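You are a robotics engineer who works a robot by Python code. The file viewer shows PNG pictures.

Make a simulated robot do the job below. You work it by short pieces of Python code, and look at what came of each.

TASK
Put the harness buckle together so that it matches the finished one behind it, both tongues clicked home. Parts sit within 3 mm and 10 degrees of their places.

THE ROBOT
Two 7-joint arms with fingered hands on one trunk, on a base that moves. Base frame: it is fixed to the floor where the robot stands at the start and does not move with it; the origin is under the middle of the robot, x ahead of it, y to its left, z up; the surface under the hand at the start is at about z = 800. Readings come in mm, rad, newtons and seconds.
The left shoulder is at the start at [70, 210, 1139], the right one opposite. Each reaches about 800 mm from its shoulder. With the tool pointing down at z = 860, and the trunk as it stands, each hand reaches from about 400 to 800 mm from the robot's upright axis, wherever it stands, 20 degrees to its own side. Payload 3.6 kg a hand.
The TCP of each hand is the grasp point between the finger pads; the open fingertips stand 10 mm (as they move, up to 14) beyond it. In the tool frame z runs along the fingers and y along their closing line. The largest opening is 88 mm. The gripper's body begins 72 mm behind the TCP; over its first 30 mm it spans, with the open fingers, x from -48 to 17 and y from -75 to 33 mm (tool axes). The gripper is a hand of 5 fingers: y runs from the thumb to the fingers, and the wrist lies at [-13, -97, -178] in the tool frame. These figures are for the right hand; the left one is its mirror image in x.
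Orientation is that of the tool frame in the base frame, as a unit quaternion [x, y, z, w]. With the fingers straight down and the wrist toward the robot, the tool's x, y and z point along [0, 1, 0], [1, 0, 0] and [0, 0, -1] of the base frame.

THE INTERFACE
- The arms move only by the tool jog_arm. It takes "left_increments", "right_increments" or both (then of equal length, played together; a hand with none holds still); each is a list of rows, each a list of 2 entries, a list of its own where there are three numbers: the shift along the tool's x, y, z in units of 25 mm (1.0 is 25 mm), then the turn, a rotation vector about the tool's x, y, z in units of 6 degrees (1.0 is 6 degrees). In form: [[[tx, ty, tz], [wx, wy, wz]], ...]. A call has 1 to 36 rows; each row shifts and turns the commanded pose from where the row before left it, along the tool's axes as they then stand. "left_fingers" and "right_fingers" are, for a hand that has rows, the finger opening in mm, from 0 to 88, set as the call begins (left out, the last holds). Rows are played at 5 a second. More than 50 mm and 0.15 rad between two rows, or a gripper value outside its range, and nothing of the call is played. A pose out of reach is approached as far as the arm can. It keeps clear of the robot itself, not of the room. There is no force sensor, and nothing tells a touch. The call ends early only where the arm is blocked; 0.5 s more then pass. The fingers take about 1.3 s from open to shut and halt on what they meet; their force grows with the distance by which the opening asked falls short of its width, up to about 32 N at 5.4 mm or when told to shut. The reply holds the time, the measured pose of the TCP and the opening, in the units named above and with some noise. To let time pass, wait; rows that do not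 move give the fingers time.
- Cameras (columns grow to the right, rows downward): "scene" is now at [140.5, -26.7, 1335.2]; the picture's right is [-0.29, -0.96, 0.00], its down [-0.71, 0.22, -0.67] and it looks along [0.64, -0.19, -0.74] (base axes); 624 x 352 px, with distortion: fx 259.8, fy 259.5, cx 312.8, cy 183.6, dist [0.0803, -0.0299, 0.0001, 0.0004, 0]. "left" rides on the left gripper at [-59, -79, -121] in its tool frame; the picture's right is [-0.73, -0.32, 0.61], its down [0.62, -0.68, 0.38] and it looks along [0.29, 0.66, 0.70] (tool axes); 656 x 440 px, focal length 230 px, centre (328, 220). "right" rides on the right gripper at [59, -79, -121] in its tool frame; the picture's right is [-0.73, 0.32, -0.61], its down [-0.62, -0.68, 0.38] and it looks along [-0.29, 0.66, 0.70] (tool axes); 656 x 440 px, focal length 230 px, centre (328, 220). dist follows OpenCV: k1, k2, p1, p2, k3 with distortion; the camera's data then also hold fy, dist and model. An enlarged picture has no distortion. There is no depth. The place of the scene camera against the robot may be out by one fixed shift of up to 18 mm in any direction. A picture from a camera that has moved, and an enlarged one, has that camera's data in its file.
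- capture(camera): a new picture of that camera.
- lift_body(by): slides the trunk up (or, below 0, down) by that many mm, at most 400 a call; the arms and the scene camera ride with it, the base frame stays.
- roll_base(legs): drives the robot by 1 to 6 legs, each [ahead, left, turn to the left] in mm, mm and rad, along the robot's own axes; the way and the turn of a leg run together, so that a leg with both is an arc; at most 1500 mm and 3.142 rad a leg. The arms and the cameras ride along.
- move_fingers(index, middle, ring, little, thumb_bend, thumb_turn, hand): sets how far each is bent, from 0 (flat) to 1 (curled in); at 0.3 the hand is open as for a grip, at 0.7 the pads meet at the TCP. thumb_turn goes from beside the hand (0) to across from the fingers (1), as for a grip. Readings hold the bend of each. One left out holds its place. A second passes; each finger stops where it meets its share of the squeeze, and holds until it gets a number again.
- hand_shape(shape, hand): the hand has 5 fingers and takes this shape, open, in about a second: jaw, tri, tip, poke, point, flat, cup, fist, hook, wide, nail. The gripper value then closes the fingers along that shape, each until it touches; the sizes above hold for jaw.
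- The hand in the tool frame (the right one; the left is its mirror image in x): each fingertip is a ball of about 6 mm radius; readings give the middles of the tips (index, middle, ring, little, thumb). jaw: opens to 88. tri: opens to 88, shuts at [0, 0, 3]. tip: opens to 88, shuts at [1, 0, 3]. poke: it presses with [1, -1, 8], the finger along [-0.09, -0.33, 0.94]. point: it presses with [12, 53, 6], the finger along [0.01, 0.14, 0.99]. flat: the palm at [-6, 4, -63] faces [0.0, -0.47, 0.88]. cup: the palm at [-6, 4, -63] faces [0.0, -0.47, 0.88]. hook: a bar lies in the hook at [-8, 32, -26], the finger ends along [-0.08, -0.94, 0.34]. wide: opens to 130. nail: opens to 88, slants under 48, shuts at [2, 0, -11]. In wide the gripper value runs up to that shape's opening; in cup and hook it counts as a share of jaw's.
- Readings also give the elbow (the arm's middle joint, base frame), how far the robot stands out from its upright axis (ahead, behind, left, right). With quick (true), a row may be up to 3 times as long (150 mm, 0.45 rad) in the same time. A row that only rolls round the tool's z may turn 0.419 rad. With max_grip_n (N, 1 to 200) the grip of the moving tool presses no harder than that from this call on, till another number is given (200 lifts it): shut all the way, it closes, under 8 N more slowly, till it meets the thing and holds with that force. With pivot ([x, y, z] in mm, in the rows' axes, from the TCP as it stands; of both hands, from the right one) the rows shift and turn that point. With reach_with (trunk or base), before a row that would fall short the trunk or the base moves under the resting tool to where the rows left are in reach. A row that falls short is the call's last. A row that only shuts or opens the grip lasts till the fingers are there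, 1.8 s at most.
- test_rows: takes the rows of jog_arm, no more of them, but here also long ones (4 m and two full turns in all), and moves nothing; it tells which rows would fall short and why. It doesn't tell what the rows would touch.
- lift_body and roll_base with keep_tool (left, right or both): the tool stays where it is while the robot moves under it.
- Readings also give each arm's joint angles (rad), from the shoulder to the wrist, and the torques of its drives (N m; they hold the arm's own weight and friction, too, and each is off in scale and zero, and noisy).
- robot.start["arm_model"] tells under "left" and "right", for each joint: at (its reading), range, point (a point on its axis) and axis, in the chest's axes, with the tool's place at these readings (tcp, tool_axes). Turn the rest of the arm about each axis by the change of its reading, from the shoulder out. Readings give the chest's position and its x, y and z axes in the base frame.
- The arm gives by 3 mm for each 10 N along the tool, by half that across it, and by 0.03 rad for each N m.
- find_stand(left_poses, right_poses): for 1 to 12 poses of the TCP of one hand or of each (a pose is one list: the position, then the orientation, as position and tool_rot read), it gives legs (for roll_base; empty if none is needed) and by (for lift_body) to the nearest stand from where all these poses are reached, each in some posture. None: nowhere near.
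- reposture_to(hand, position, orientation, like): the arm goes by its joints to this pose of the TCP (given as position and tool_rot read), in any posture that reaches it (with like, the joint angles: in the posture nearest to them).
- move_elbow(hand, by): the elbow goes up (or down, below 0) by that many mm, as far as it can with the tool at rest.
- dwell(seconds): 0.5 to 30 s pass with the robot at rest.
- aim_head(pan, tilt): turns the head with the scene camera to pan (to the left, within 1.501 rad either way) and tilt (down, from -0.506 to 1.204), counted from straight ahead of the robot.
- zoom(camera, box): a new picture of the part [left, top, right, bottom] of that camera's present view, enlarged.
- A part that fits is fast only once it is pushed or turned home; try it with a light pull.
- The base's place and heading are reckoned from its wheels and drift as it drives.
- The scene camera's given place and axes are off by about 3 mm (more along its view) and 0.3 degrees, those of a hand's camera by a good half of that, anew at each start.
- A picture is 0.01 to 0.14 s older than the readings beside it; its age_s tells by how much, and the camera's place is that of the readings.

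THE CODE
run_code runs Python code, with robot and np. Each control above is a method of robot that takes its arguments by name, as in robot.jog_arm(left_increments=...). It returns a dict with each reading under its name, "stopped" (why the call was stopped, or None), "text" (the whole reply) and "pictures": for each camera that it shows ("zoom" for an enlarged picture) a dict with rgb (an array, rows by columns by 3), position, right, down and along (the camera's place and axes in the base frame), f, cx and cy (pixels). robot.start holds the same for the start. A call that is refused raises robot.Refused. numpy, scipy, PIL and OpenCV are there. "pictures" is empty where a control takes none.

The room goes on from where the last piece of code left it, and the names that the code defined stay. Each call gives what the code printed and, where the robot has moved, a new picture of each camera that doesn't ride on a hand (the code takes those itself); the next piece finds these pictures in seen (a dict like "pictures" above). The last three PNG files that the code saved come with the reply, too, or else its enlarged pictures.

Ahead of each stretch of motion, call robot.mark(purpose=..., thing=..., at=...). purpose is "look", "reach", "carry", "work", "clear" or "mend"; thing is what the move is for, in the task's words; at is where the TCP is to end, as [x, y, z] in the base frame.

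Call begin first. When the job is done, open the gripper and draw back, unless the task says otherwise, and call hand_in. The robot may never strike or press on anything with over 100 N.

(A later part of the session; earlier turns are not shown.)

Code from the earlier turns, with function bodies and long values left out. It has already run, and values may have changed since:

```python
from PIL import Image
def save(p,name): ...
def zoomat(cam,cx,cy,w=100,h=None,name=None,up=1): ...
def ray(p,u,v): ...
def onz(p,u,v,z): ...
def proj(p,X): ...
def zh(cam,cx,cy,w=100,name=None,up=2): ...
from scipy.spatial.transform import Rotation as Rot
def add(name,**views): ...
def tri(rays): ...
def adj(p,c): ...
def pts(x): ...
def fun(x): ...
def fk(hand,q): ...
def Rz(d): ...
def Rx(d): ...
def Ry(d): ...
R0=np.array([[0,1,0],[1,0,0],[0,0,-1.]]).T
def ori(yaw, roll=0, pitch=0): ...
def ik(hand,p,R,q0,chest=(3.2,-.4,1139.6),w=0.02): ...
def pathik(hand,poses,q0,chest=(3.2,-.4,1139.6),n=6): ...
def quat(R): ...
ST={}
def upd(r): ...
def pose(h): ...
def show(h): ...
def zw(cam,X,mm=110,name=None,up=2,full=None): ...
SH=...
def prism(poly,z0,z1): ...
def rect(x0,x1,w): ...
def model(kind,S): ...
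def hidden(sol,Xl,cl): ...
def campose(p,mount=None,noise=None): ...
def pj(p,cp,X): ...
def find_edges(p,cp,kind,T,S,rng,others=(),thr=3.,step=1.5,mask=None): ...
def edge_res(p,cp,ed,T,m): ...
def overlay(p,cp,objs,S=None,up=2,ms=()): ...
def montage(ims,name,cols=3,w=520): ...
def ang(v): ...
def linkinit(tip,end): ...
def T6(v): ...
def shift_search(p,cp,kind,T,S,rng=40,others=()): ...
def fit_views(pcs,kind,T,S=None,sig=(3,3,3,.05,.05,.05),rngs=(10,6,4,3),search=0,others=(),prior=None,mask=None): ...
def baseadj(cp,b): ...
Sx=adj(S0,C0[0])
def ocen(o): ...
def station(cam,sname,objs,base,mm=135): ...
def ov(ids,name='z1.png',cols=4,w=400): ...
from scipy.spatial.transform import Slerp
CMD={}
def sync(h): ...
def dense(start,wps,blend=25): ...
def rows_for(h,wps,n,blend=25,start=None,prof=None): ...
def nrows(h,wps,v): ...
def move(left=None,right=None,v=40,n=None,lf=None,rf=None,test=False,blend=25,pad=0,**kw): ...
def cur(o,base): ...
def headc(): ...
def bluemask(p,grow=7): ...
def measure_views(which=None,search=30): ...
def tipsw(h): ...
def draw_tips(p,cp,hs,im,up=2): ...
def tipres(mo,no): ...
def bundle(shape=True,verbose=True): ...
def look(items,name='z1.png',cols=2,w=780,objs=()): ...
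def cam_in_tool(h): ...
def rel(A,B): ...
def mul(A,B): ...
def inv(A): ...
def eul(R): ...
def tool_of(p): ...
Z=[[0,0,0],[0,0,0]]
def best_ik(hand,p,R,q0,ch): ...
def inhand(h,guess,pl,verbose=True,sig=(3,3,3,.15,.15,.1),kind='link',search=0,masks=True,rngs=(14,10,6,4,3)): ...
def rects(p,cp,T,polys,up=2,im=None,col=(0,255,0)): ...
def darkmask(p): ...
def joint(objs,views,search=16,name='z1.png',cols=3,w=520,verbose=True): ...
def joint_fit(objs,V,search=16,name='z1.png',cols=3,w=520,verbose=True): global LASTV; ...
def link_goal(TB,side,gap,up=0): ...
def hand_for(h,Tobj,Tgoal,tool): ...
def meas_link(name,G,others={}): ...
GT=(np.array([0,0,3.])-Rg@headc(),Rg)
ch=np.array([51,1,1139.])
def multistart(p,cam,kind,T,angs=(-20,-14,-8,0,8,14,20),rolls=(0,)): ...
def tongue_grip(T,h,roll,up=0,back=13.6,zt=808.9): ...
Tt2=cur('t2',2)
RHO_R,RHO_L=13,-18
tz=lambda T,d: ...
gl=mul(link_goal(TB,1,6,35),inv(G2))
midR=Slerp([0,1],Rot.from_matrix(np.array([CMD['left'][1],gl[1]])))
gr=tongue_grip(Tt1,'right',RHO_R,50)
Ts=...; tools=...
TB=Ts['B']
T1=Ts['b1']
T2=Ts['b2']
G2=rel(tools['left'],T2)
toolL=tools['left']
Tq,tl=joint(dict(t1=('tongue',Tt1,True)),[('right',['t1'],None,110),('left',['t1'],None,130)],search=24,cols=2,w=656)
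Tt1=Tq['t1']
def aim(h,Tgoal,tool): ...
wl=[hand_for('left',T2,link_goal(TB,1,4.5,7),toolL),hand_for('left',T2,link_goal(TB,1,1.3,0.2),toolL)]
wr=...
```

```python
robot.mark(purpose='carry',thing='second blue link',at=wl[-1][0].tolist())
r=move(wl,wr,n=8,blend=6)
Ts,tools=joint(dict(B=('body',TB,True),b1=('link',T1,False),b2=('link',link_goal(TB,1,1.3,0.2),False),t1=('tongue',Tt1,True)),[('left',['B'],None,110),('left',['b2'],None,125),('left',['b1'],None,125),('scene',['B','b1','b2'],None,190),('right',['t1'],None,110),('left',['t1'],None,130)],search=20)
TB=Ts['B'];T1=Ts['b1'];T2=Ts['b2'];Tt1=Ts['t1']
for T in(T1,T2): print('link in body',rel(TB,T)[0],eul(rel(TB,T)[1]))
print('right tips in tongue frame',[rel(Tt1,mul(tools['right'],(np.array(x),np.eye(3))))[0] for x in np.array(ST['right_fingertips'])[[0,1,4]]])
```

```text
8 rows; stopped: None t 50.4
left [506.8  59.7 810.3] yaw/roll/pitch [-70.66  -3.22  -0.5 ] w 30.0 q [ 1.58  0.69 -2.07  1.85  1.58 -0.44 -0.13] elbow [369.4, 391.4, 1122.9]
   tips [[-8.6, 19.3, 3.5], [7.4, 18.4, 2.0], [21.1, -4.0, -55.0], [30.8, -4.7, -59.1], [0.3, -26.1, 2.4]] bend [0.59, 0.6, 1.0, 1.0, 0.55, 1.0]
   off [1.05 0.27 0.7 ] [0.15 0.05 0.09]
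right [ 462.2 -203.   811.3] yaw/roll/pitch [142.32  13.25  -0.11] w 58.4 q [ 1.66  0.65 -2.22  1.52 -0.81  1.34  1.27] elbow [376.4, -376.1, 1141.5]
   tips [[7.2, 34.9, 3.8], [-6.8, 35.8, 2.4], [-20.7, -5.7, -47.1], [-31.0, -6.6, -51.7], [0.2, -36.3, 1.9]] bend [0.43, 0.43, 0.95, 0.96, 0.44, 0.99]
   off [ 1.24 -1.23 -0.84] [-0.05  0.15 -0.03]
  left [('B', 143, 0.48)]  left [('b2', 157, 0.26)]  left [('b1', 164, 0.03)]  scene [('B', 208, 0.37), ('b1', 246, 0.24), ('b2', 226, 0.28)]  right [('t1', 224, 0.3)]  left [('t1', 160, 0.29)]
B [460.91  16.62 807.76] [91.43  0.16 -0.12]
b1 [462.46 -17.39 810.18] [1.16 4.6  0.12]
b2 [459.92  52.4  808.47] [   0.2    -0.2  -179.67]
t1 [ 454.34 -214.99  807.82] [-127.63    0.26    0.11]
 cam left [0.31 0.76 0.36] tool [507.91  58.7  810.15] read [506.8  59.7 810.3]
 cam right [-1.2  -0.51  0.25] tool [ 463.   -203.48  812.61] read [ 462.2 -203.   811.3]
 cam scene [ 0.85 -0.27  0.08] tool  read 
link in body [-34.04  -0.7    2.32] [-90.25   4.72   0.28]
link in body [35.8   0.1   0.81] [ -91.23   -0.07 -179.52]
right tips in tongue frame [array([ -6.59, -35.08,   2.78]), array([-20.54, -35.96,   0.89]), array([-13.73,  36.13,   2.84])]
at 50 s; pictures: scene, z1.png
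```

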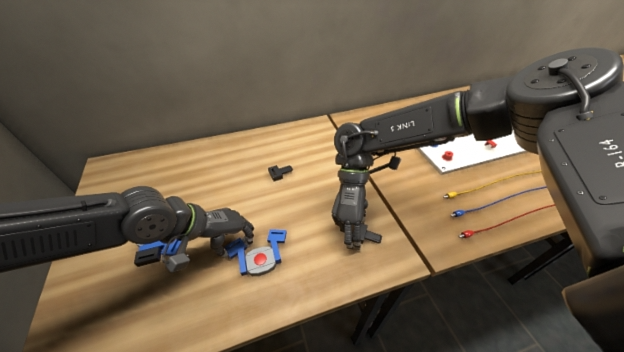

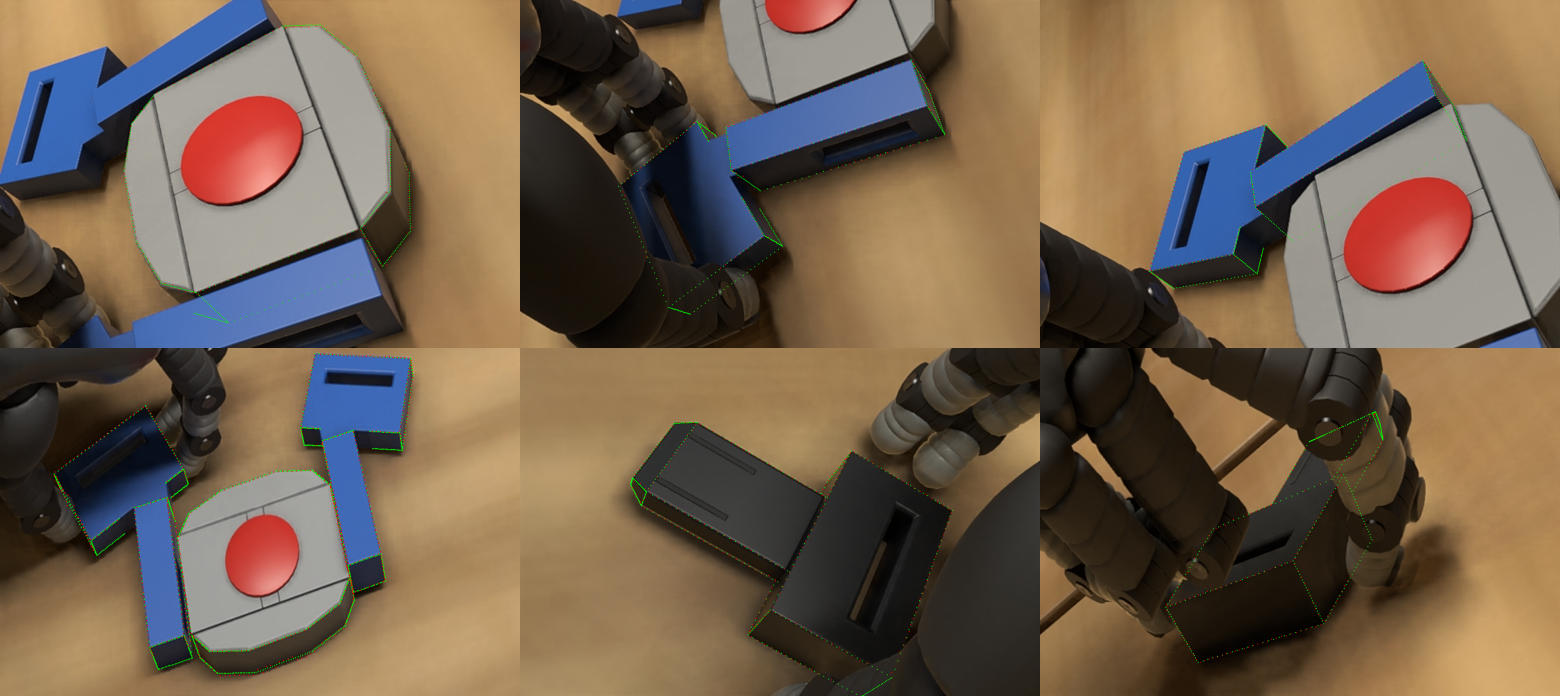

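```python
robot.mark(purpose='clear',thing='second blue link',at=[507,60,810])
dz=pose('right')[1].T@np.array([0,0,-1.2])/25
r=upd(robot.jog_arm(left_increments=[Z,Z,Z],right_increments=[[dz.tolist(),[0,0,0]],Z,Z],left_fingers=56)); show('left')
robot.mark(purpose='reach',thing='near black tongue',at=pose('right')[0].tolist())
r=upd(robot.jog_arm(right_increments=[Z],right_fingers=0,max_grip_n=24)); show('right')
Ts,tools=joint(dict(B=('body',TB,True),b1=('link',T1,False),b2=('link',mul(T2,(np.array([0.5,0,-2.]),Ry(-4.7))),False),t1=('tongue',Tt1,False)),[('left',['B'],None,110),('left',['b2'],None,125),('left',['b1'],None,125),('scene',['B','b1','b2'],None,190),('right',['t1'],None,110),('scene',['t1'],None,130)],search=20)
TB=Ts['B'];T1=Ts['b1'];T2=Ts['b2'];Tt1=Ts['t1']
for T in(T1,T2): print('link in body',rel(TB,T)[0],eul(rel(TB,T)[1]))
H1=rel(tools['right'],Tt1); print(H1[0])
```

```text
left [506.6  59.4 810. ] yaw/roll/pitch [-70.66  -3.22  -0.5 ] w 59.3 q [ 1.58  0.69 -2.07  1.85  1.58 -0.44 -0.13] elbow [371.2, 390.3, 1126.5]
   tips [[-7.8, 34.1, 3.2], [6.6, 41.5, 2.6], [21.1, -5.3, -49.4], [30.3, -6.6, -53.7], [0.1, -35.8, 3.0]] bend [0.45, 0.38, 0.98, 0.98, 0.45, 1.0]
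right [ 461.9 -202.6  811.7] yaw/roll/pitch [142.32  13.25  -0.11] w 32.4 q [ 1.66  0.65 -2.22  1.51 -0.81  1.34  1.27] elbow [375.2, -377.2, 1143.4]
   tips [[7.2, 24.5, 3.4], [-6.8, 25.5, 3.1], [-21.3, -6.3, -50.2], [-29.8, -6.5, -55.8], [-0.3, -24.4, 2.3]] bend [0.53, 0.53, 0.99, 1.0, 0.55, 1.0]
  left [('B', 144, 0.46)]  left [('b2', 169, 0.26)]  left [('b1', 166, 0.02)]  scene [('B', 208, 0.34), ('b1', 248, 0.25), ('b2', 258, 0.29)]  right [('t1', 213, 0.25)]  scene [('t1', 201, 0.27)]
B [460.39  16.28 807.8 ] [91.33  0.16 -0.1 ]
b1 [461.9  -17.72 810.23] [1.14 4.59 0.12]
b2 [459.89  53.52 810.26] [  -4.09    4.57 -179.98]
t1 [ 453.03 -215.81  807.29] [-126.08    0.16    0.26]
 cam left [-0.03  0.49  0.48] tool [507.5   57.78 810.45] read [506.8  59.2 810.6]
 cam right [-0.44 -0.12 -0.05] tool [ 463.1  -204.56  810.46] read [ 461.9 -202.6  811.7]
 cam scene [ 0.52 -0.36 -0.23] tool  read 
link in body [-34.04  -0.72   2.34] [-90.18   4.69   0.28]
link in body [37.23 -0.37  2.57] [ -95.42    4.69 -179.83]
[13.95  1.06  6.52]
at 54 s; pictures: scene, z1.png
```

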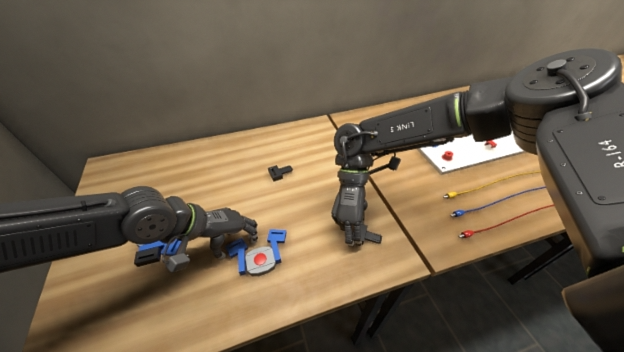

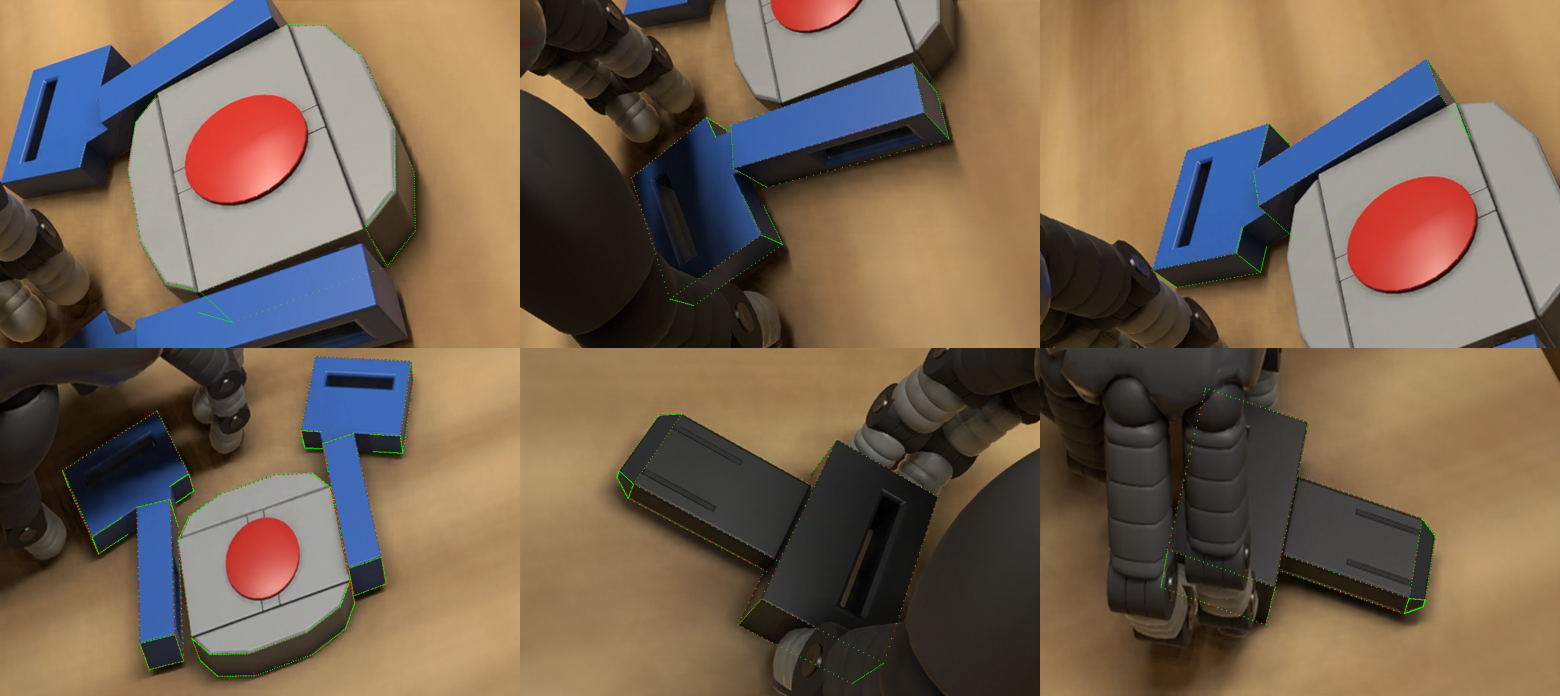

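```python
sync('left');sync('right')
pL,RL=CMD['left'];pR,RR=CMD['right']
gl=tongue_grip(Tt2,'left',RHO_L,50)
wl=[(pL+[0,0,50],RL),([610,0,880],ori(-30,-10)),gl]; wr=[(pR+[0,0,60],RR)]
r=move(wl,wr,test=True,n=18)
if 'every row is in reach' in r['text']:
    robot.mark(purpose='reach',thing='far black tongue',at=gl[0].tolist())
    r=move(wl,wr,n=18)
    Ts,tools=joint(dict(t2=('tongue',Tt2,True),t1=('tongue',mul(pose('right'),H1),False)),[('left',['t2'],None,110),('scene',['t2'],None,130),('right',['t1'],None,110),('scene',['t1'],None,130)],search=24,cols=2,w=656)
    Tt2=Ts['t2']; H1=rel(tools['right'],Ts['t1']); print(H1[0])
```

```text
18 rows: every row is in reach
left fingertips at the last pose, as now bent (base frame): [[733.0, -62.0, 860.0], [731.0, -49.0, 856.0], [687.0, -27.0, 898.0], [685.0, -17.0, 900.0], [664.0, -66.0, 859.0]]
right fingertips at the last pose, as now bent (base frame): [[438.0, -194.0, 870.0], [445.0, -182.0, 867.0], [486.0, -181.0, 916.0], [493.0, -174.0, 919.0], [480.0, -218.0, 869.0]]
18 rows; stopped: None t 58.6
left [698.5 -60.1 859.7] yaw/roll/pitch [  8.61 -17.87  -0.04] w 55.4 q [ 1.53  0.11 -1.89  1.17  0.98 -0.85  1.67] elbow [423.8, 218.2, 1116.4]
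   tips [[-6.2, 33.9, 3.1], [7.8, 33.5, 2.5], [20.8, -5.9, -45.4], [30.1, -7.3, -51.5], [0.0, -34.9, 1.5]] bend [0.45, 0.45, 0.95, 0.96, 0.45, 0.99]
   off [-1.08  0.99 -2.05] [ 0.13 -0.02 -0.3 ]
right [ 461.6 -202.9  871.1] yaw/roll/pitch [142.32  13.25  -0.11] w 32.5 q [ 1.81  0.69 -2.23  1.6  -0.76  1.41  1.32] elbow [365.2, -387.4, 1177.5]
   tips [[7.2, 24.5, 3.4], [-6.8, 25.5, 3.1], [-21.1, -4.1, -53.9], [-30.6, -4.8, -58.7], [-0.3, -24.4, 2.3]] bend [0.53, 0.53, 1.0, 1.0, 0.55, 1.0]
   off [-0.3 -0.3 -0.6] [0. 0. 0.]
  left [('t2', 217, 0.47)]  scene [('t2', 229, 0.26)]  right [('t1', 207, 0.27)]  scene [('t1', 201, 0.44)]
t2 [702.91 -73.93 807.83] [-80.96  -0.05  -0.05]
t1 [ 453.17 -215.15  867.13] [-126.04    0.63    0.1 ]
 cam left [ 0.03 -0.99 -0.97] tool [698.55 -59.63 860.18] read [698.5 -60.1 859.7]
 cam right [-0.42  0.84 -0.34] tool [ 463.37 -203.98  870.7 ] read [ 461.6 -202.9  871.1]
 cam scene [0.35 0.15 0.11] tool  read 
[13.86  1.22  6.93]
at 59 s; pictures: scene, z1.png
```

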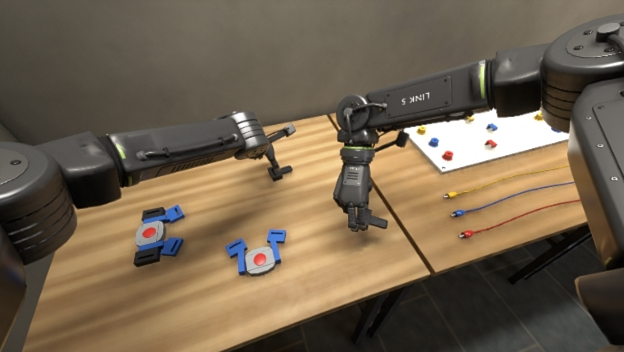

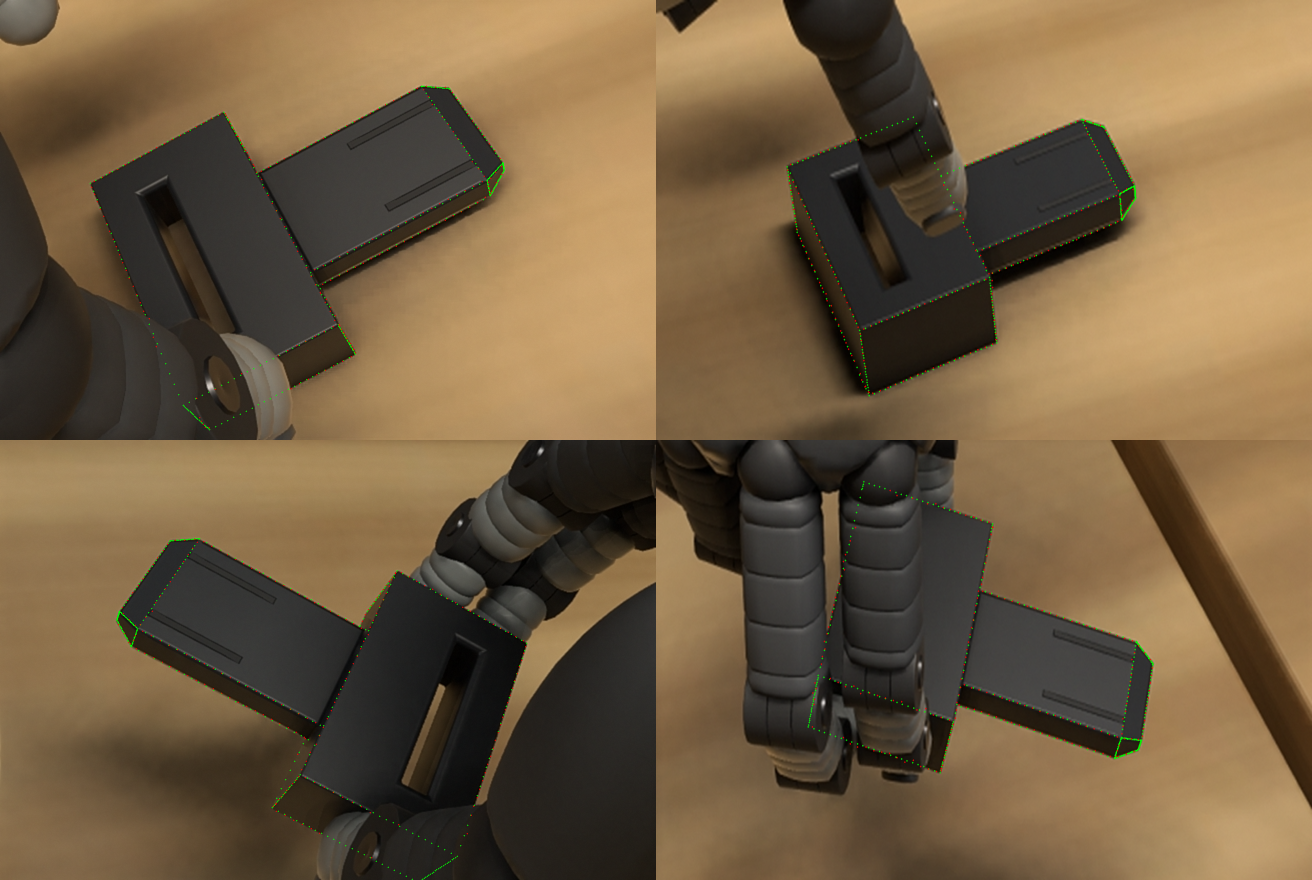

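```python
sync('left')
wl=[aim('left',tongue_grip(Tt2,'left',RHO_L,18),tools['left']),aim('left',tongue_grip(Tt2,'left',RHO_L,0.2),tools['left'])]
robot.mark(purpose='reach',thing='far black tongue',at=wl[-1][0].tolist())
r=move(wl,n=7,blend=6)
Ts,tools=joint(dict(t2=('tongue',Tt2,True)),[('left',['t2'],None,110),('scene',['t2'],None,130)],search=24,cols=2,w=656)
Tt2=Ts['t2']
print('left tips in tongue frame',[rel(Tt2,mul(tools['left'],(np.array(x),np.eye(3))))[0] for x in np.array(ST['left_fingertips'])[[0,1,4]]])
def tongue_goal(TB,side,depth,up=0,lat=0):
    """depth: how far the tip is past the body's end face (home is about 23.8)"""
    t=TB[0]+TB[1]@[side*(SH['b_L']-depth+SH['t_tl']),lat,0]; t[2]=807.8+up
    return t,Rz(ang(TB[1][:,0])+(0 if side<0 else 180))
gr=mul(tongue_goal(TB,-1,-45,60),inv(H1)); print(gr[0],Rot.from_matrix(gr[1]@R0.T).as_euler('ZXY',degrees=True))
qR=np.array(ST['right_joint angles']); qt=pathik('right',[('pre',*gr)],np.array([1.3,0.85,-1.75,2.2,0.45,-1.1,1.8]),ch)
for s in np.linspace(0,1,9):
    t,Q,pp,_=fk('right',qR+(qt-qR)*s); print((t+ch).round(0),(pp[3]+ch).round(0),Q[:,2])
```

```text
7 rows; stopped: None t 60.4
left [699.7 -59.8 813.5] yaw/roll/pitch [  9.1  -17.79  -0.05] w 55.4 q [ 1.43  0.07 -1.9   1.06  0.91 -0.79  1.68] elbow [423.7, 204.9, 1083.9]
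   tips [[-6.2, 33.9, 3.1], [7.1, 34.8, 3.4], [20.8, -5.9, -45.4], [30.1, -7.3, -51.5], [0.0, -34.9, 1.5]] bend [0.45, 0.45, 0.95, 0.96, 0.45, 0.99]
   off [-0.94  0.17  2.03] [ 0.12  0.05 -0.11]
  left [('t2', 224, 0.29)]  scene [('t2', 224, 0.26)]
t2 [701.36 -74.07 807.79] [-80.91   0.03  -0.04]
 cam left [ 0.21 -0.18  0.35] tool [700.07 -59.11 812.64] read [699.7 -59.8 813.5]
 cam scene [-0.19  0.18  0.14] tool  read 
left tips in tongue frame [array([-8.07, 34.98,  3.72]), array([-20.63,  35.89,  -0.65]), array([-14.57, -33.81,   3.5 ])]
[ 461.59 -107.24  871.21] [-0.33 13.83 -0.1 ]
right pre [ 1.54  0.93 -1.95  2.41  0.54 -1.15  1.85] err 0.0 0.0 worst 0.0 [ 322. -439. 1123.]
[ 459. -204.  876.] [ 367. -386. 1182.] [-0.13 -0.18 -0.97]
[ 456. -129.  872.] [ 363. -393. 1173.] [-0.1   0.07 -0.99]
[462. -68. 884.] [ 358. -400. 1165.] [-0.06  0.27 -0.96]
[476. -28. 902.] [ 353. -407. 1157.] [-0.    0.41 -0.91]
[493.  -9. 915.] [ 348. -414. 1149.] [ 0.05  0.48 -0.88]
[507. -12. 918.] [ 342. -420. 1142.] [ 0.1   0.49 -0.87]
[509. -32. 908.] [ 336. -427. 1135.] [ 0.11  0.45 -0.89]
[494. -65. 890.] [ 329. -433. 1129.] [ 0.08  0.36 -0.93]
[ 462. -107.  871.] [ 322. -439. 1123.] [ 0.    0.24 -0.97]
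at 60 s; pictures: scene, z1.png
```

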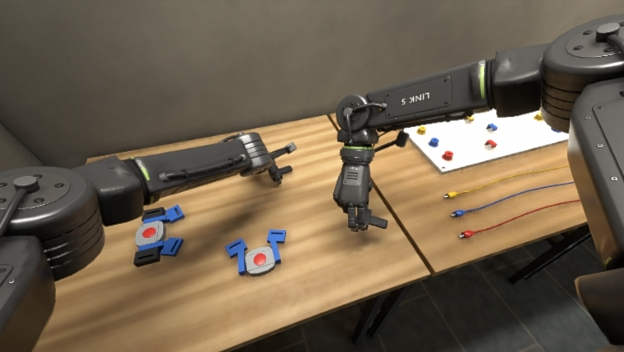

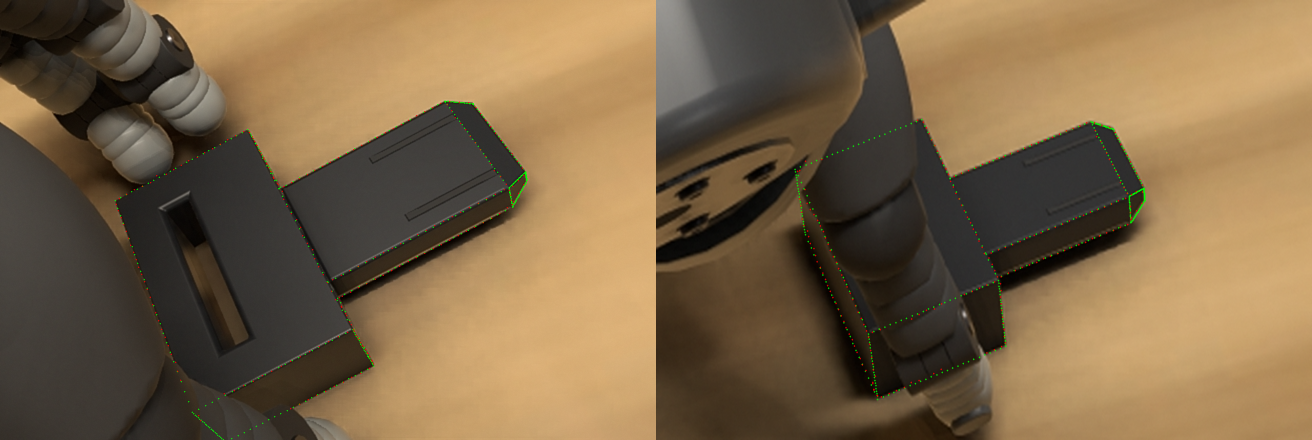

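```python
d=pose('left')[1].T@(np.array([0,0,-0.8])+Tt2[1]@[0.7,0.4,0])/25
r=upd(robot.jog_arm(left_increments=[[d.tolist(),[0,0,0]],Z,Z,Z,Z,Z,Z],left_fingers=0,max_grip_n=24)); show('left')
Ts,tools=joint(dict(t2=('tongue',Tt2,False)),[('left',['t2'],None,110),('scene',['t2'],None,130)],search=24,cols=2,w=656)
H2=rel(tools['left'],Ts['t2']); print(H2[0])
sync('left');sync('right')
pL,RL=CMD['left']
gl=mul(tongue_goal(TB,1,-45,25),inv(H2)); gr=mul(tongue_goal(TB,-1,-45,25),inv(H1))
wl=[(pL+[0,0,45],RL),(np.array([560,125,880]),gl[1]),(gl[0]+[0,5,25],gl[1]),gl]
wr=[(gr[0]+[0,0,35],gr[1]),gr]
print('direct'); r=move(wl,wr,test=True,n=32)
qt=pathik('right',[('pre',gr[0]+[0,-25,35],gr[1])],np.array([1.3,0.85,-1.75,2.2,0.45,-1.1,1.8]),ch)
t0,Q0,_,_=fk('right',qR); off=CMD['right'][0]-(t0+ch)
wr2=[]
for s in np.linspace(0,1,9)[1:]:
    t,Q,_,_=fk('right',qR+(qt-qR)*s); wr2.append((t+ch+off*(1-s),Q))
wr2.append(gr)
print('joint line',dense(CMD['right'],wr2)[2]); r=move(wl,wr2,test=True,n=32)
```

```text
left [701.2 -61.1 812.3] yaw/roll/pitch [  9.48 -18.15  -0.29] w 34.9 q [ 1.43  0.06 -1.93  1.05  0.91 -0.78  1.7 ] elbow [422.6, 204.3, 1087.0]
   tips [[-7.0, 23.8, 3.3], [7.3, 24.7, 2.0], [21.2, -5.3, -48.9], [29.9, -7.5, -54.7], [-0.5, -25.2, 2.0]] bend [0.54, 0.54, 0.97, 0.98, 0.55, 1.0]
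  left [('t2', 196, 0.31)]  scene [('t2', 228, 0.27)]
t2 [703.74 -74.3  807.6 ] [-79.77   0.19  -0.03]
 cam left [-0.21 -0.24 -0.07] tool [701.83 -60.85 811.56] read [701.2 -61.1 812.3]
 cam scene [0.17 0.24 0.07] tool  read 
[-11.66  -0.32   8.01]
direct
32 rows: right hand would fall short: row 19, 20, 21, 22, 23, 24, 25, 26, 27, 28, 29 (row 19: joint 3, 7 at its end (1 is at the shoulder); short by 3.0 mm and 0.07 rad; another posture of the arm reaches the last pose; with reach_with the robot looks for a place from which the rows are in reach)
left fingertips at the last pose, as now bent (base frame): [[483.0, 132.0, 837.0], [483.0, 145.0, 833.0], [453.0, 174.0, 877.0], [452.0, 185.0, 879.0], [434.0, 138.0, 836.0]]
right fingertips at the last pose, as now bent (base frame): [[486.0, -99.0, 835.0], [485.0, -114.0, 832.0], [457.0, -141.0, 885.0], [456.0, -151.0, 886.0], [438.0, -104.0, 834.0]]
right pre [ 1.45  1.05 -1.86  2.42  0.55 -1.12  1.73] err 0.0 0.0 worst 0.0 [ 292. -461. 1111.]
joint line 870.8329946409993
32 rows: every row is in reach
left fingertips at the last pose, as now bent (base frame): [[483.0, 132.0, 837.0], [483.0, 145.0, 833.0], [453.0, 174.0, 877.0], [452.0, 185.0, 879.0], [434.0, 138.0, 836.0]]
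right fingertips at the last pose, as now bent (base frame): [[486.0, -98.0, 835.0], [486.0, -114.0, 831.0], [457.0, -140.0, 884.0], [456.0, -151.0, 886.0], [438.0, -104.0, 834.0]]
at 62 s; pictures: scene, z1.png
```

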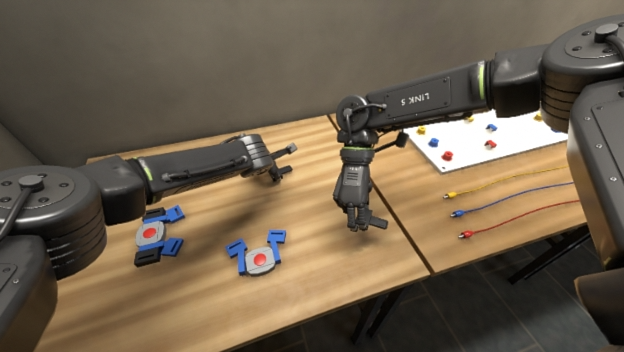

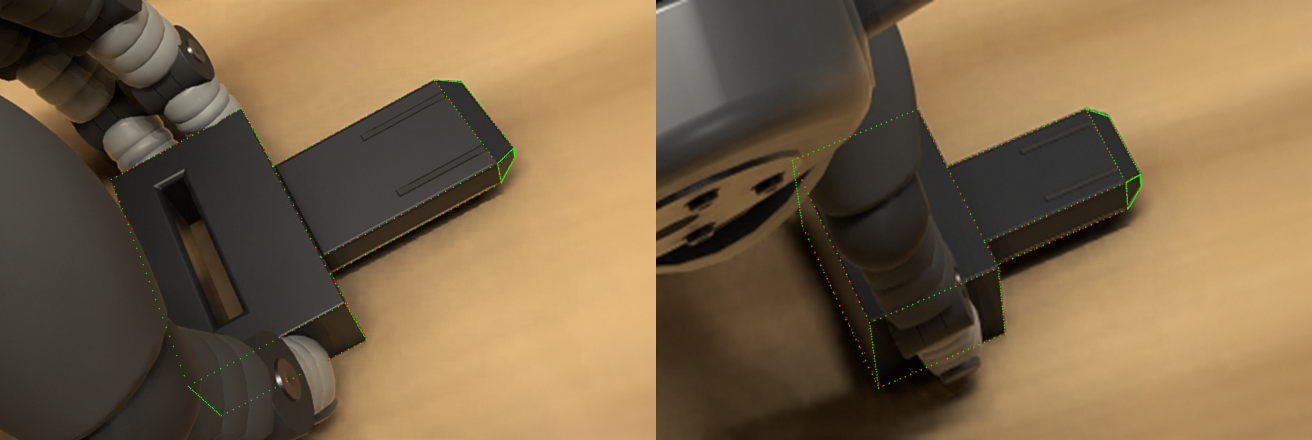

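```python
gl=mul(tongue_goal(TB,1,-32,12),inv(H2)); gr=mul(tongue_goal(TB,-1,-30,12),inv(H1))
wl=[(pL+[0,0,45],RL),(np.array([550,115,875]),gl[1]),(gl[0]+[0,8,30],gl[1]),gl]
qt=pathik('right',[('pre',gr[0]+[0,-28,40],gr[1])],np.array([1.3,0.85,-1.75,2.2,0.45,-1.1,1.8]),ch)
wr2=[]
for s in np.linspace(0,1,9)[1:]:
    t,Q,_,_=fk('right',qR+(qt-qR)*s); wr2.append((t+ch+off*(1-s),Q))
wr2.append(gr)
rl=rows_for('left',wl,22)+[Z]*10; rr=rows_for('right',wr2,32)
def play(T,rows):
    out=[]
    for t,w in rows: T=mul(T,(np.array(t)*25,Rot.from_rotvec(np.radians(np.array(w)*6)).as_matrix())); out.append(T)
    return out
kp=np.array([[0,0,0],[45,0,14],[62,-89,-131],[-13,-97,-178],[-10,-10,-70],[0,45,-30]],float)
dm=[]
for A,B in zip(play(CMD['left'],rl),play(CMD['right'],rr)):
    a=(kp*[-1,1,1])@A[1].T+A[0]; b=kp@B[1].T+B[0]; dm.append(np.linalg.norm(a[:,None]-b[None],axis=-1).min())
print(np.round(dm),min(T[0][2] for T in play(CMD['right'],rr)[:26]))
r=robot.test_rows(left_increments=rl,right_increments=rr); print(r['text'])
if 'every row is in reach' in r['text'] and min(dm)>80:
    robot.mark(purpose='carry',thing='both black tongues',at=gr[0].tolist())
    r=upd(robot.jog_arm(left_increments=rl,right_increments=rr)); print(r['stopped'],r['time_s']); show('left');show('right')
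    fl=robot.capture(camera='left')['pictures']['left']; fr=robot.capture(camera='right')['pictures']['right']; montage([fl['rgb'],fr['rgb']],'z2.png',2,656)
```

```text
right pre [ 1.45  0.99 -1.89  2.41  0.52 -1.14  1.78] err 0.0 0.0 worst 0.0 [ 306. -451. 1109.]
[155. 150. 145. 143. 147. 150. 144. 138. 134. 126. 113. 106. 107. 112. 104.  95.  88.  89.  96. 104. 111. 117. 121. 126. 131. 138. 146. 149. 145. 136. 128. 123.] 866.7900031508534
every row is in reach
left fingertips at the last pose, as now bent (base frame): [[483.0, 119.0, 824.0], [483.0, 132.0, 820.0], [453.0, 161.0, 864.0], [452.0, 171.0, 866.0], [434.0, 125.0, 822.0]]
right fingertips at the last pose, as now bent (base frame): [[485.0, -84.0, 823.0], [485.0, -99.0, 819.0], [456.0, -126.0, 872.0], [455.0, -136.0, 873.0], [437.0, -89.0, 821.0]]
stopped in row 19 (left hand): the arm was blocked; the commanded pose is now the measured one 66.6
left [489.1 128.6 861. ] yaw/roll/pitch [  0.42 -18.22   0.07] w 32.3 q [ 1.6   1.   -2.04  2.32  0.53 -0.94  1.84] elbow [308.1, 458.6, 1129.8]
   tips [[-7.3, 23.7, 3.3], [7.7, 23.1, 2.9], [21.0, -3.1, -54.9], [31.8, -5.1, -59.3], [-0.6, -25.7, 2.1]] bend [0.54, 0.55, 1.0, 1.0, 0.55, 1.0]
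right [501.8 -16.8 910.2] yaw/roll/pitch [ 63.77   8.44 -29.34] w 31.5 q [ 1.63  0.87 -2.07  2.08 -0.24 -0.06  1.8 ] elbow [337.7, -425.3, 1137.9]
   tips [[6.9, 24.0, 2.9], [-6.2, 24.1, 3.1], [-21.1, -4.1, -53.9], [-30.6, -4.8, -58.7], [0.5, -23.7, 2.8]] bend [0.53, 0.53, 1.0, 1.0, 0.55, 1.0]
at 67 s; pictures: scene, z2.png
```

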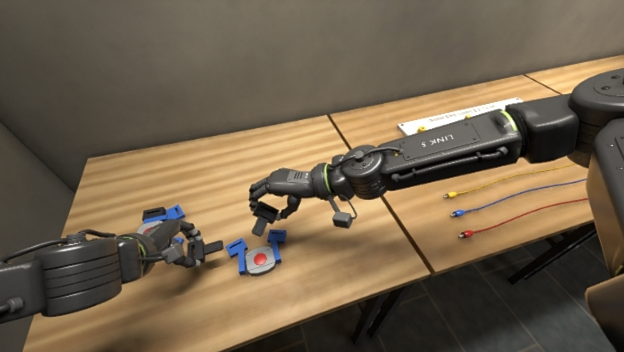

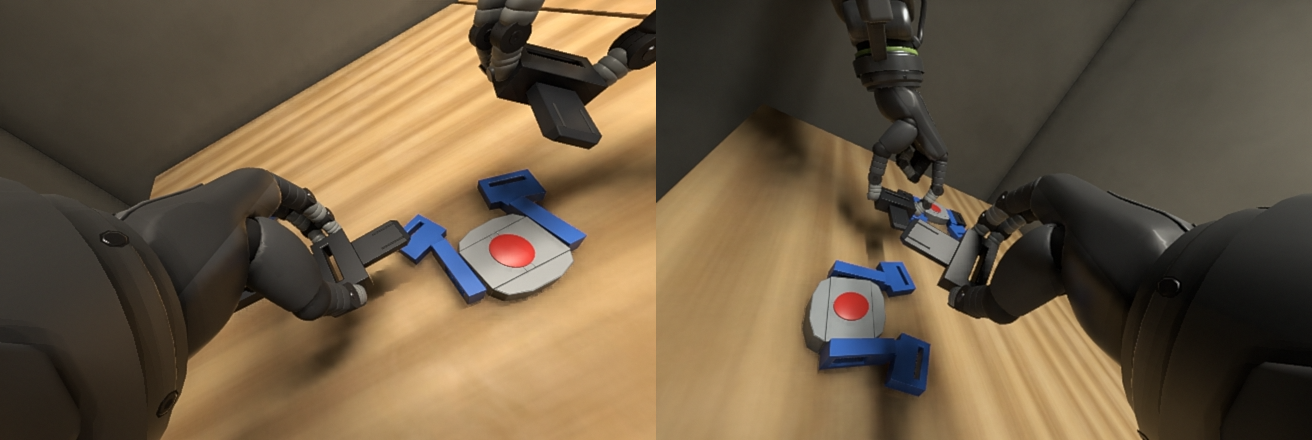

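```python
print(r['text'])
z=robot.zoom(camera='scene',box=[0,60,240,195])['pictures']['zoom']; Image.fromarray(np.clip(z['rgb']*2.0,0,255).astype(np.uint8)).resize((1248,700)).save('z1.png'); zc=z
Image.fromarray(np.clip(fr['rgb']*2.0,0,255).astype(np.uint8)).resize((1312,880)).save('z2.png')
for uv in((0,112),(40,147),(75,178)):
    o,d=ray(Sx,*uv); print([ (o+d*(x-o[0])/d[0]).round(0) for x in(925,945)])
```

```text
time_s: 66.6
left_position: [489.1, 128.6, 861.0]
left_tool_rot: [0.696, 0.701, -0.112, 0.112]
left_gripper_width: 32.3
left_shape: tri
left_bend: [0.54, 0.55, 1.0, 1.0, 0.55, 1.0]
left_fingertips: [[-7.3, 23.7, 3.3], [7.7, 23.1, 2.9], [21.0, -3.1, -54.9], [31.8, -5.1, -59.3], [-0.6, -25.7, 2.1]]
left_joint angles: [1.604, 0.997, -2.044, 2.318, 0.534, -0.935, 1.841]
left_joint torques: [12.21, 0.64, 3.71, 1.12, -0.31, 0.17, -0.04]
left_elbow: [308.1, 458.6, 1129.8]
right_position: [501.8, -16.8, 910.2]
right_tool_rot: [0.237, 0.935, 0.262, -0.012]
right_gripper_width: 31.5
right_shape: tri
right_bend: [0.53, 0.53, 1.0, 1.0, 0.55, 1.0]
right_fingertips: [[6.9, 24.0, 2.9], [-6.2, 24.1, 3.1], [-21.1, -4.1, -53.9], [-30.6, -4.8, -58.7], [0.5, -23.7, 2.8]]
right_joint angles: [1.634, 0.867, -2.068, 2.079, -0.239, -0.059, 1.803]
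right_joint torques: [9.13, -0.7, 5.0, 0.25, 0.01, -0.19, 0.09]
right_elbow: [337.7, -425.3, 1137.9]
left joints allow a turn about the tool's z of: [6.283, -2.269]
right joints allow a turn about the tool's z of: [2.443, -5.236]
trunk travel left (down, up): [-674.0, 266.0]
robot x, y, heading: [47.8, -0.2, 0.002]
stands out: [502.0, 267.0, 524.0, 500.0]
chest position: [52.5, 2.9, 1137.8]
chest axes: [[1.0, 0.0003, -0.0027], [-0.0003, 1.0, 0.0001], [0.0027, -0.0001, 1.0]]
head pan, tilt: [-0.295, 0.836]
stopped in row 19 (left hand): the arm was blocked; the commanded pose is now the measured one
[array([925., 541., 938.]), array([945., 555., 929.])]
[array([925., 531., 825.]), array([945., 545., 813.])]
[array([925., 523., 698.]), array([945., 537., 682.])]
at 67 s; pictures: z1.png, z2.png
```

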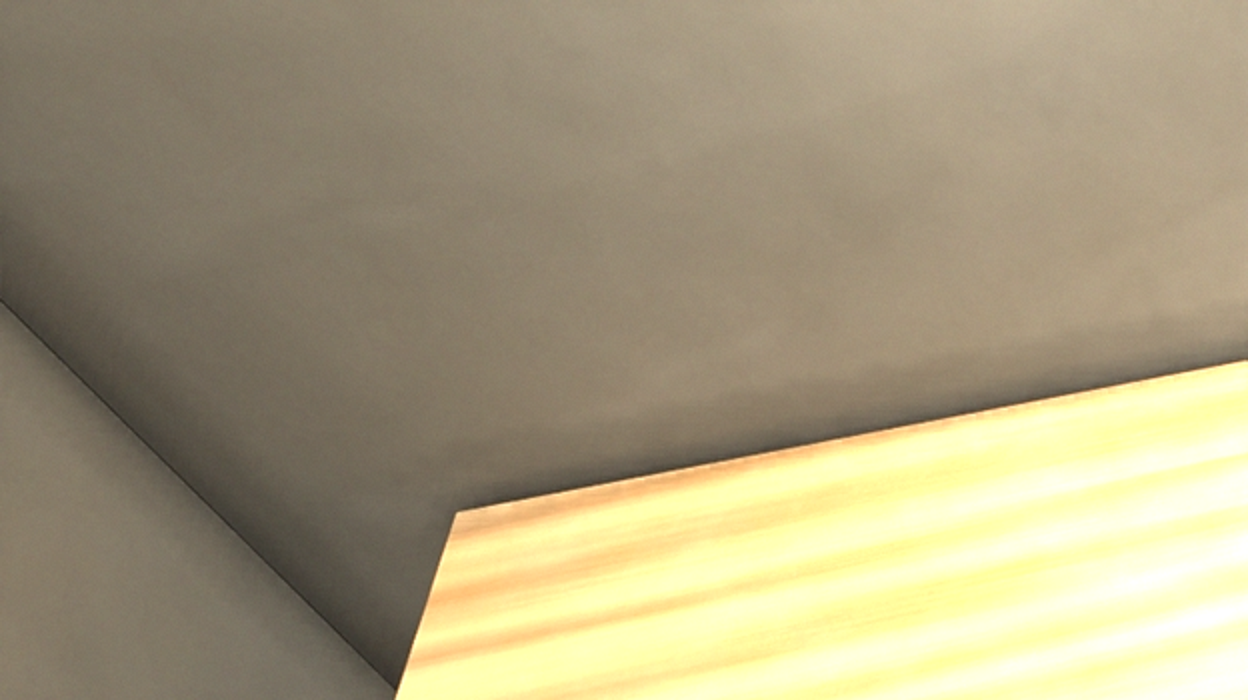

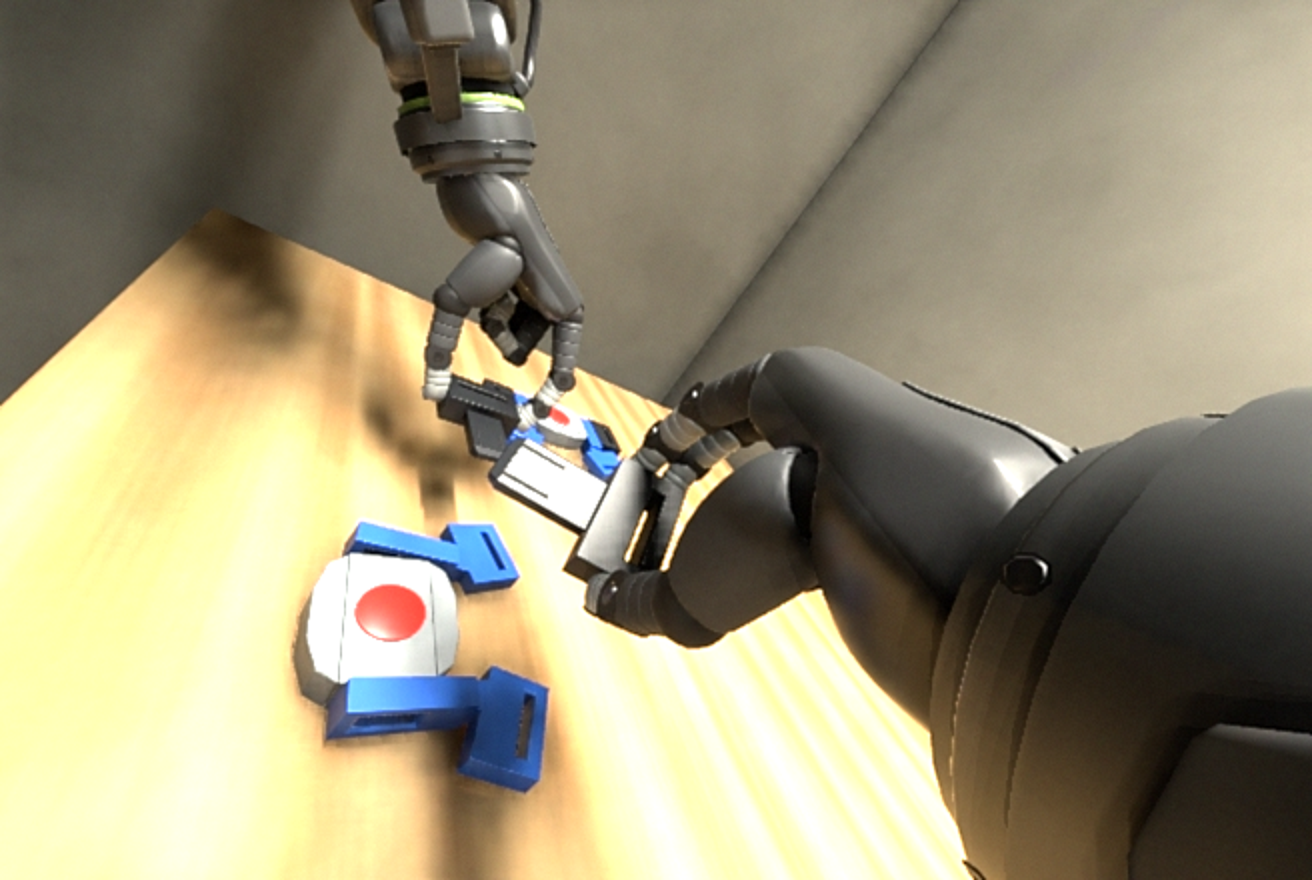

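```python
def elbow_max(h,T,b):
    sg=1 if h=='left' else -1; S=np.array([b[0]+70,b[1]+sg*210,1139.]); W=T[0]+T[1]@[sg*13,-97.5,-178]
    d=np.linalg.norm(W-S); u=(W-S)/d; a=(308**2-293**2+d*d)/(2*d); rr_=np.sqrt(max(308**2-a*a,0))
    return round(d),round(sg*(sg*(S[1]+a*u[1])+rr_*np.sqrt(1-u[1]**2)))
gl=mul(tongue_goal(TB,1,-24,8),inv(H2)); gr=mul(tongue_goal(TB,-1,-22,8),inv(H1))
glh=mul(tongue_goal(TB,1,24,0),inv(H2)); grh=mul(tongue_goal(TB,-1,24,0),inv(H1))
for b in((48,0),(0,-30),(-20,-30),(-20,-50),(-40,-40),(-40,-60)):
    print(b,'L now',elbow_max('left',pose('left'),b),'pre',elbow_max('left',gl,b),'home',elbow_max('left',glh,b),'up',elbow_max('left',(glh[0]+[0,20,80],glh[1]),b),'| R now',elbow_max('right',pose('right'),b),'pre',elbow_max('right',gr,b),'home',elbow_max('right',grh,b))
```

```text
(48, 0) L now (296, 463) pre (288, 458) home (302, 422) up (262, 444) | R now (357, -437) pre (296, -424) home (313, -384)
(0, -30) L now (341, 436) pre (329, 434) home (336, 404) up (304, 426) | R now (405, -430) pre (344, -421) home (363, -380)
(-20, -30) L now (360, 429) pre (347, 428) home (354, 398) up (323, 420) | R now (424, -422) pre (362, -416) home (379, -376)
(-20, -50) L now (361, 418) pre (347, 418) home (352, 390) up (322, 412) | R now (427, -428) pre (368, -420) home (388, -378)
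(-40, -40) L now (379, 416) pre (365, 416) home (371, 388) up (342, 410) | R now (444, -415) pre (382, -413) home (400, -373)
(-40, -60) L now (381, 405) pre (366, 406) home (369, 380) up (341, 401) | R now (448, -422) pre (388, -416) home (408, -375)
at 67 s; pictures: none, as the robot has not moved
```

```python
robot.mark(purpose='mend',thing='room for the left elbow',at=[441,87,861])
r=upd(robot.roll_base(legs=[[-48,-42,0]])); print(r['stopped'],r['time_s'],r['robot x, y, heading'],r['chest position'],r['stands out']); show('left'); show('right')
def allobjs(held=True):
    o=dict(B=('body',TB,True),b1=('link',T1,False),b2=('link',T2,False))
    o['t1']=('tongue',mul(pose('right'),H1),False); o['t2']=('tongue',mul(pose('left'),H2),False); return o
Ts,tools=joint(allobjs(),[('left',['B'],None,120),('left',['b2'],None,125),('left',['t2'],None,115),('right',['B','b1'],None,150),('right',['t1'],None,115),('scene',['B','b1','b2'],None,190)],search=30)
def take(Ts,tools):
    global TB,T1,T2,H1,H2,Tt1,Tt2
    TB,T1,T2,Tt1,Tt2=[Ts[k] for k in('B','b1','b2','t1','t2')]
    if 'right' in tools: H1=rel(tools['right'],Tt1)
    if 'left' in tools: H2=rel(tools['left'],Tt2)
    for n,T in(('b1',T1),('b2',T2)): print(n,'in body',rel(TB,T)[0],eul(rel(TB,T)[1]))
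    for n,T,sd in(('t1',Tt1,-1),('t2',Tt2,1)):
        q=rel(TB,T); tip=q[0]+q[1]@[SH['t_tl'],0,0]; print(n,'tip depth %.2f lat %.2f up %.2f'%(SH['b_L']-sd*tip[0],tip[1],tip[2]),'head lat %.2f up %.2f'%(q[0][1],q[0][2]),'ypr',eul((Rz(0 if sd<0 else 180).T)@q[1]))
    print('in hands',H1[0],H2[0])
take(Ts,tools)
```

```text
None 68.3 [-0.5, -41.2, -0.0] [3.9, -39.0, 1137.4] [503.0, 267.0, 525.0, 499.0]
left [440.8  87.4 859.9] yaw/roll/pitch [  0.53 -18.39   0.25] w 32.3 q [ 1.6   1.   -2.04  2.32  0.53 -0.94  1.84] elbow [258.1, 414.6, 1128.8]
   tips [[-7.3, 23.7, 3.3], [7.7, 23.1, 2.9], [21.0, -3.1, -54.9], [31.8, -5.1, -59.3], [0.0, -26.0, 2.3]] bend [0.54, 0.55, 1.0, 1.0, 0.55, 1.0]
right [454.4 -58.9 910.5] yaw/roll/pitch [ 64.46   8.29 -29.51] w 31.5 q [ 1.63  0.87 -2.06  2.07 -0.24 -0.05  1.8 ] elbow [288.5, -464.0, 1136.5]
   tips [[6.9, 24.0, 2.9], [-6.2, 24.1, 3.1], [-21.1, -4.1, -53.9], [-30.6, -4.8, -58.7], [0.5, -23.7, 2.8]] bend [0.53, 0.53, 1.0, 1.0, 0.55, 1.0]
  left [('B', 151, 0.49)]  left [('b2', 114, 0.23)]  left [('t2', 231, 0.3)]  right [('B', 145, 0.67), ('b1', 233, 0.24)]  right [('t1', 213, 0.3)]  scene [('B', 171, 0.3), ('b1', 149, 0.24), ('b2', 182, 0.24)]
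B [458.5   16.43 807.8 ] [91.24 -0.09 -0.2 ]
b1 [460.15 -17.42 810.22] [0.96 4.65 0.01]
b2 [458.38  53.82 809.79] [  -4.11    4.55 -179.86]
t1 [443.37 -48.66 906.33] [149.31   2.64 -28.04]
t2 [440.66  73.09 855.6 ] [-88.8    0.38  -0.66]
 cam left [-0.57 -0.21  0.57] tool [441.74  87.18 860.16] read [440.8  87.4 859.9]
 cam right [ 0.98  0.18 -0.49] tool [454.58 -58.8  909.49] read [454.4 -58.9 910.5]
 cam scene [-0.33  0.03 -0.03] tool  read 
b1 in body [-33.87  -0.93   2.47] [-90.29   4.85  -0.07]
b2 in body [37.39 -0.7   1.94] [ -95.36    4.74 -179.96]
t1 tip depth -17.97 lat 46.40 up 97.12 head lat 16.19 up 98.68 ypr [ 58.08   2.52 -27.86]
t2 tip depth 6.33 lat 16.46 up 47.58 head lat 16.44 up 47.77 ypr [-0.04  0.3  -0.86]
in hands [13.9   1.18  6.63] [-11.93  -1.09   8.77]
at 68 s; pictures: scene, z1.png
```

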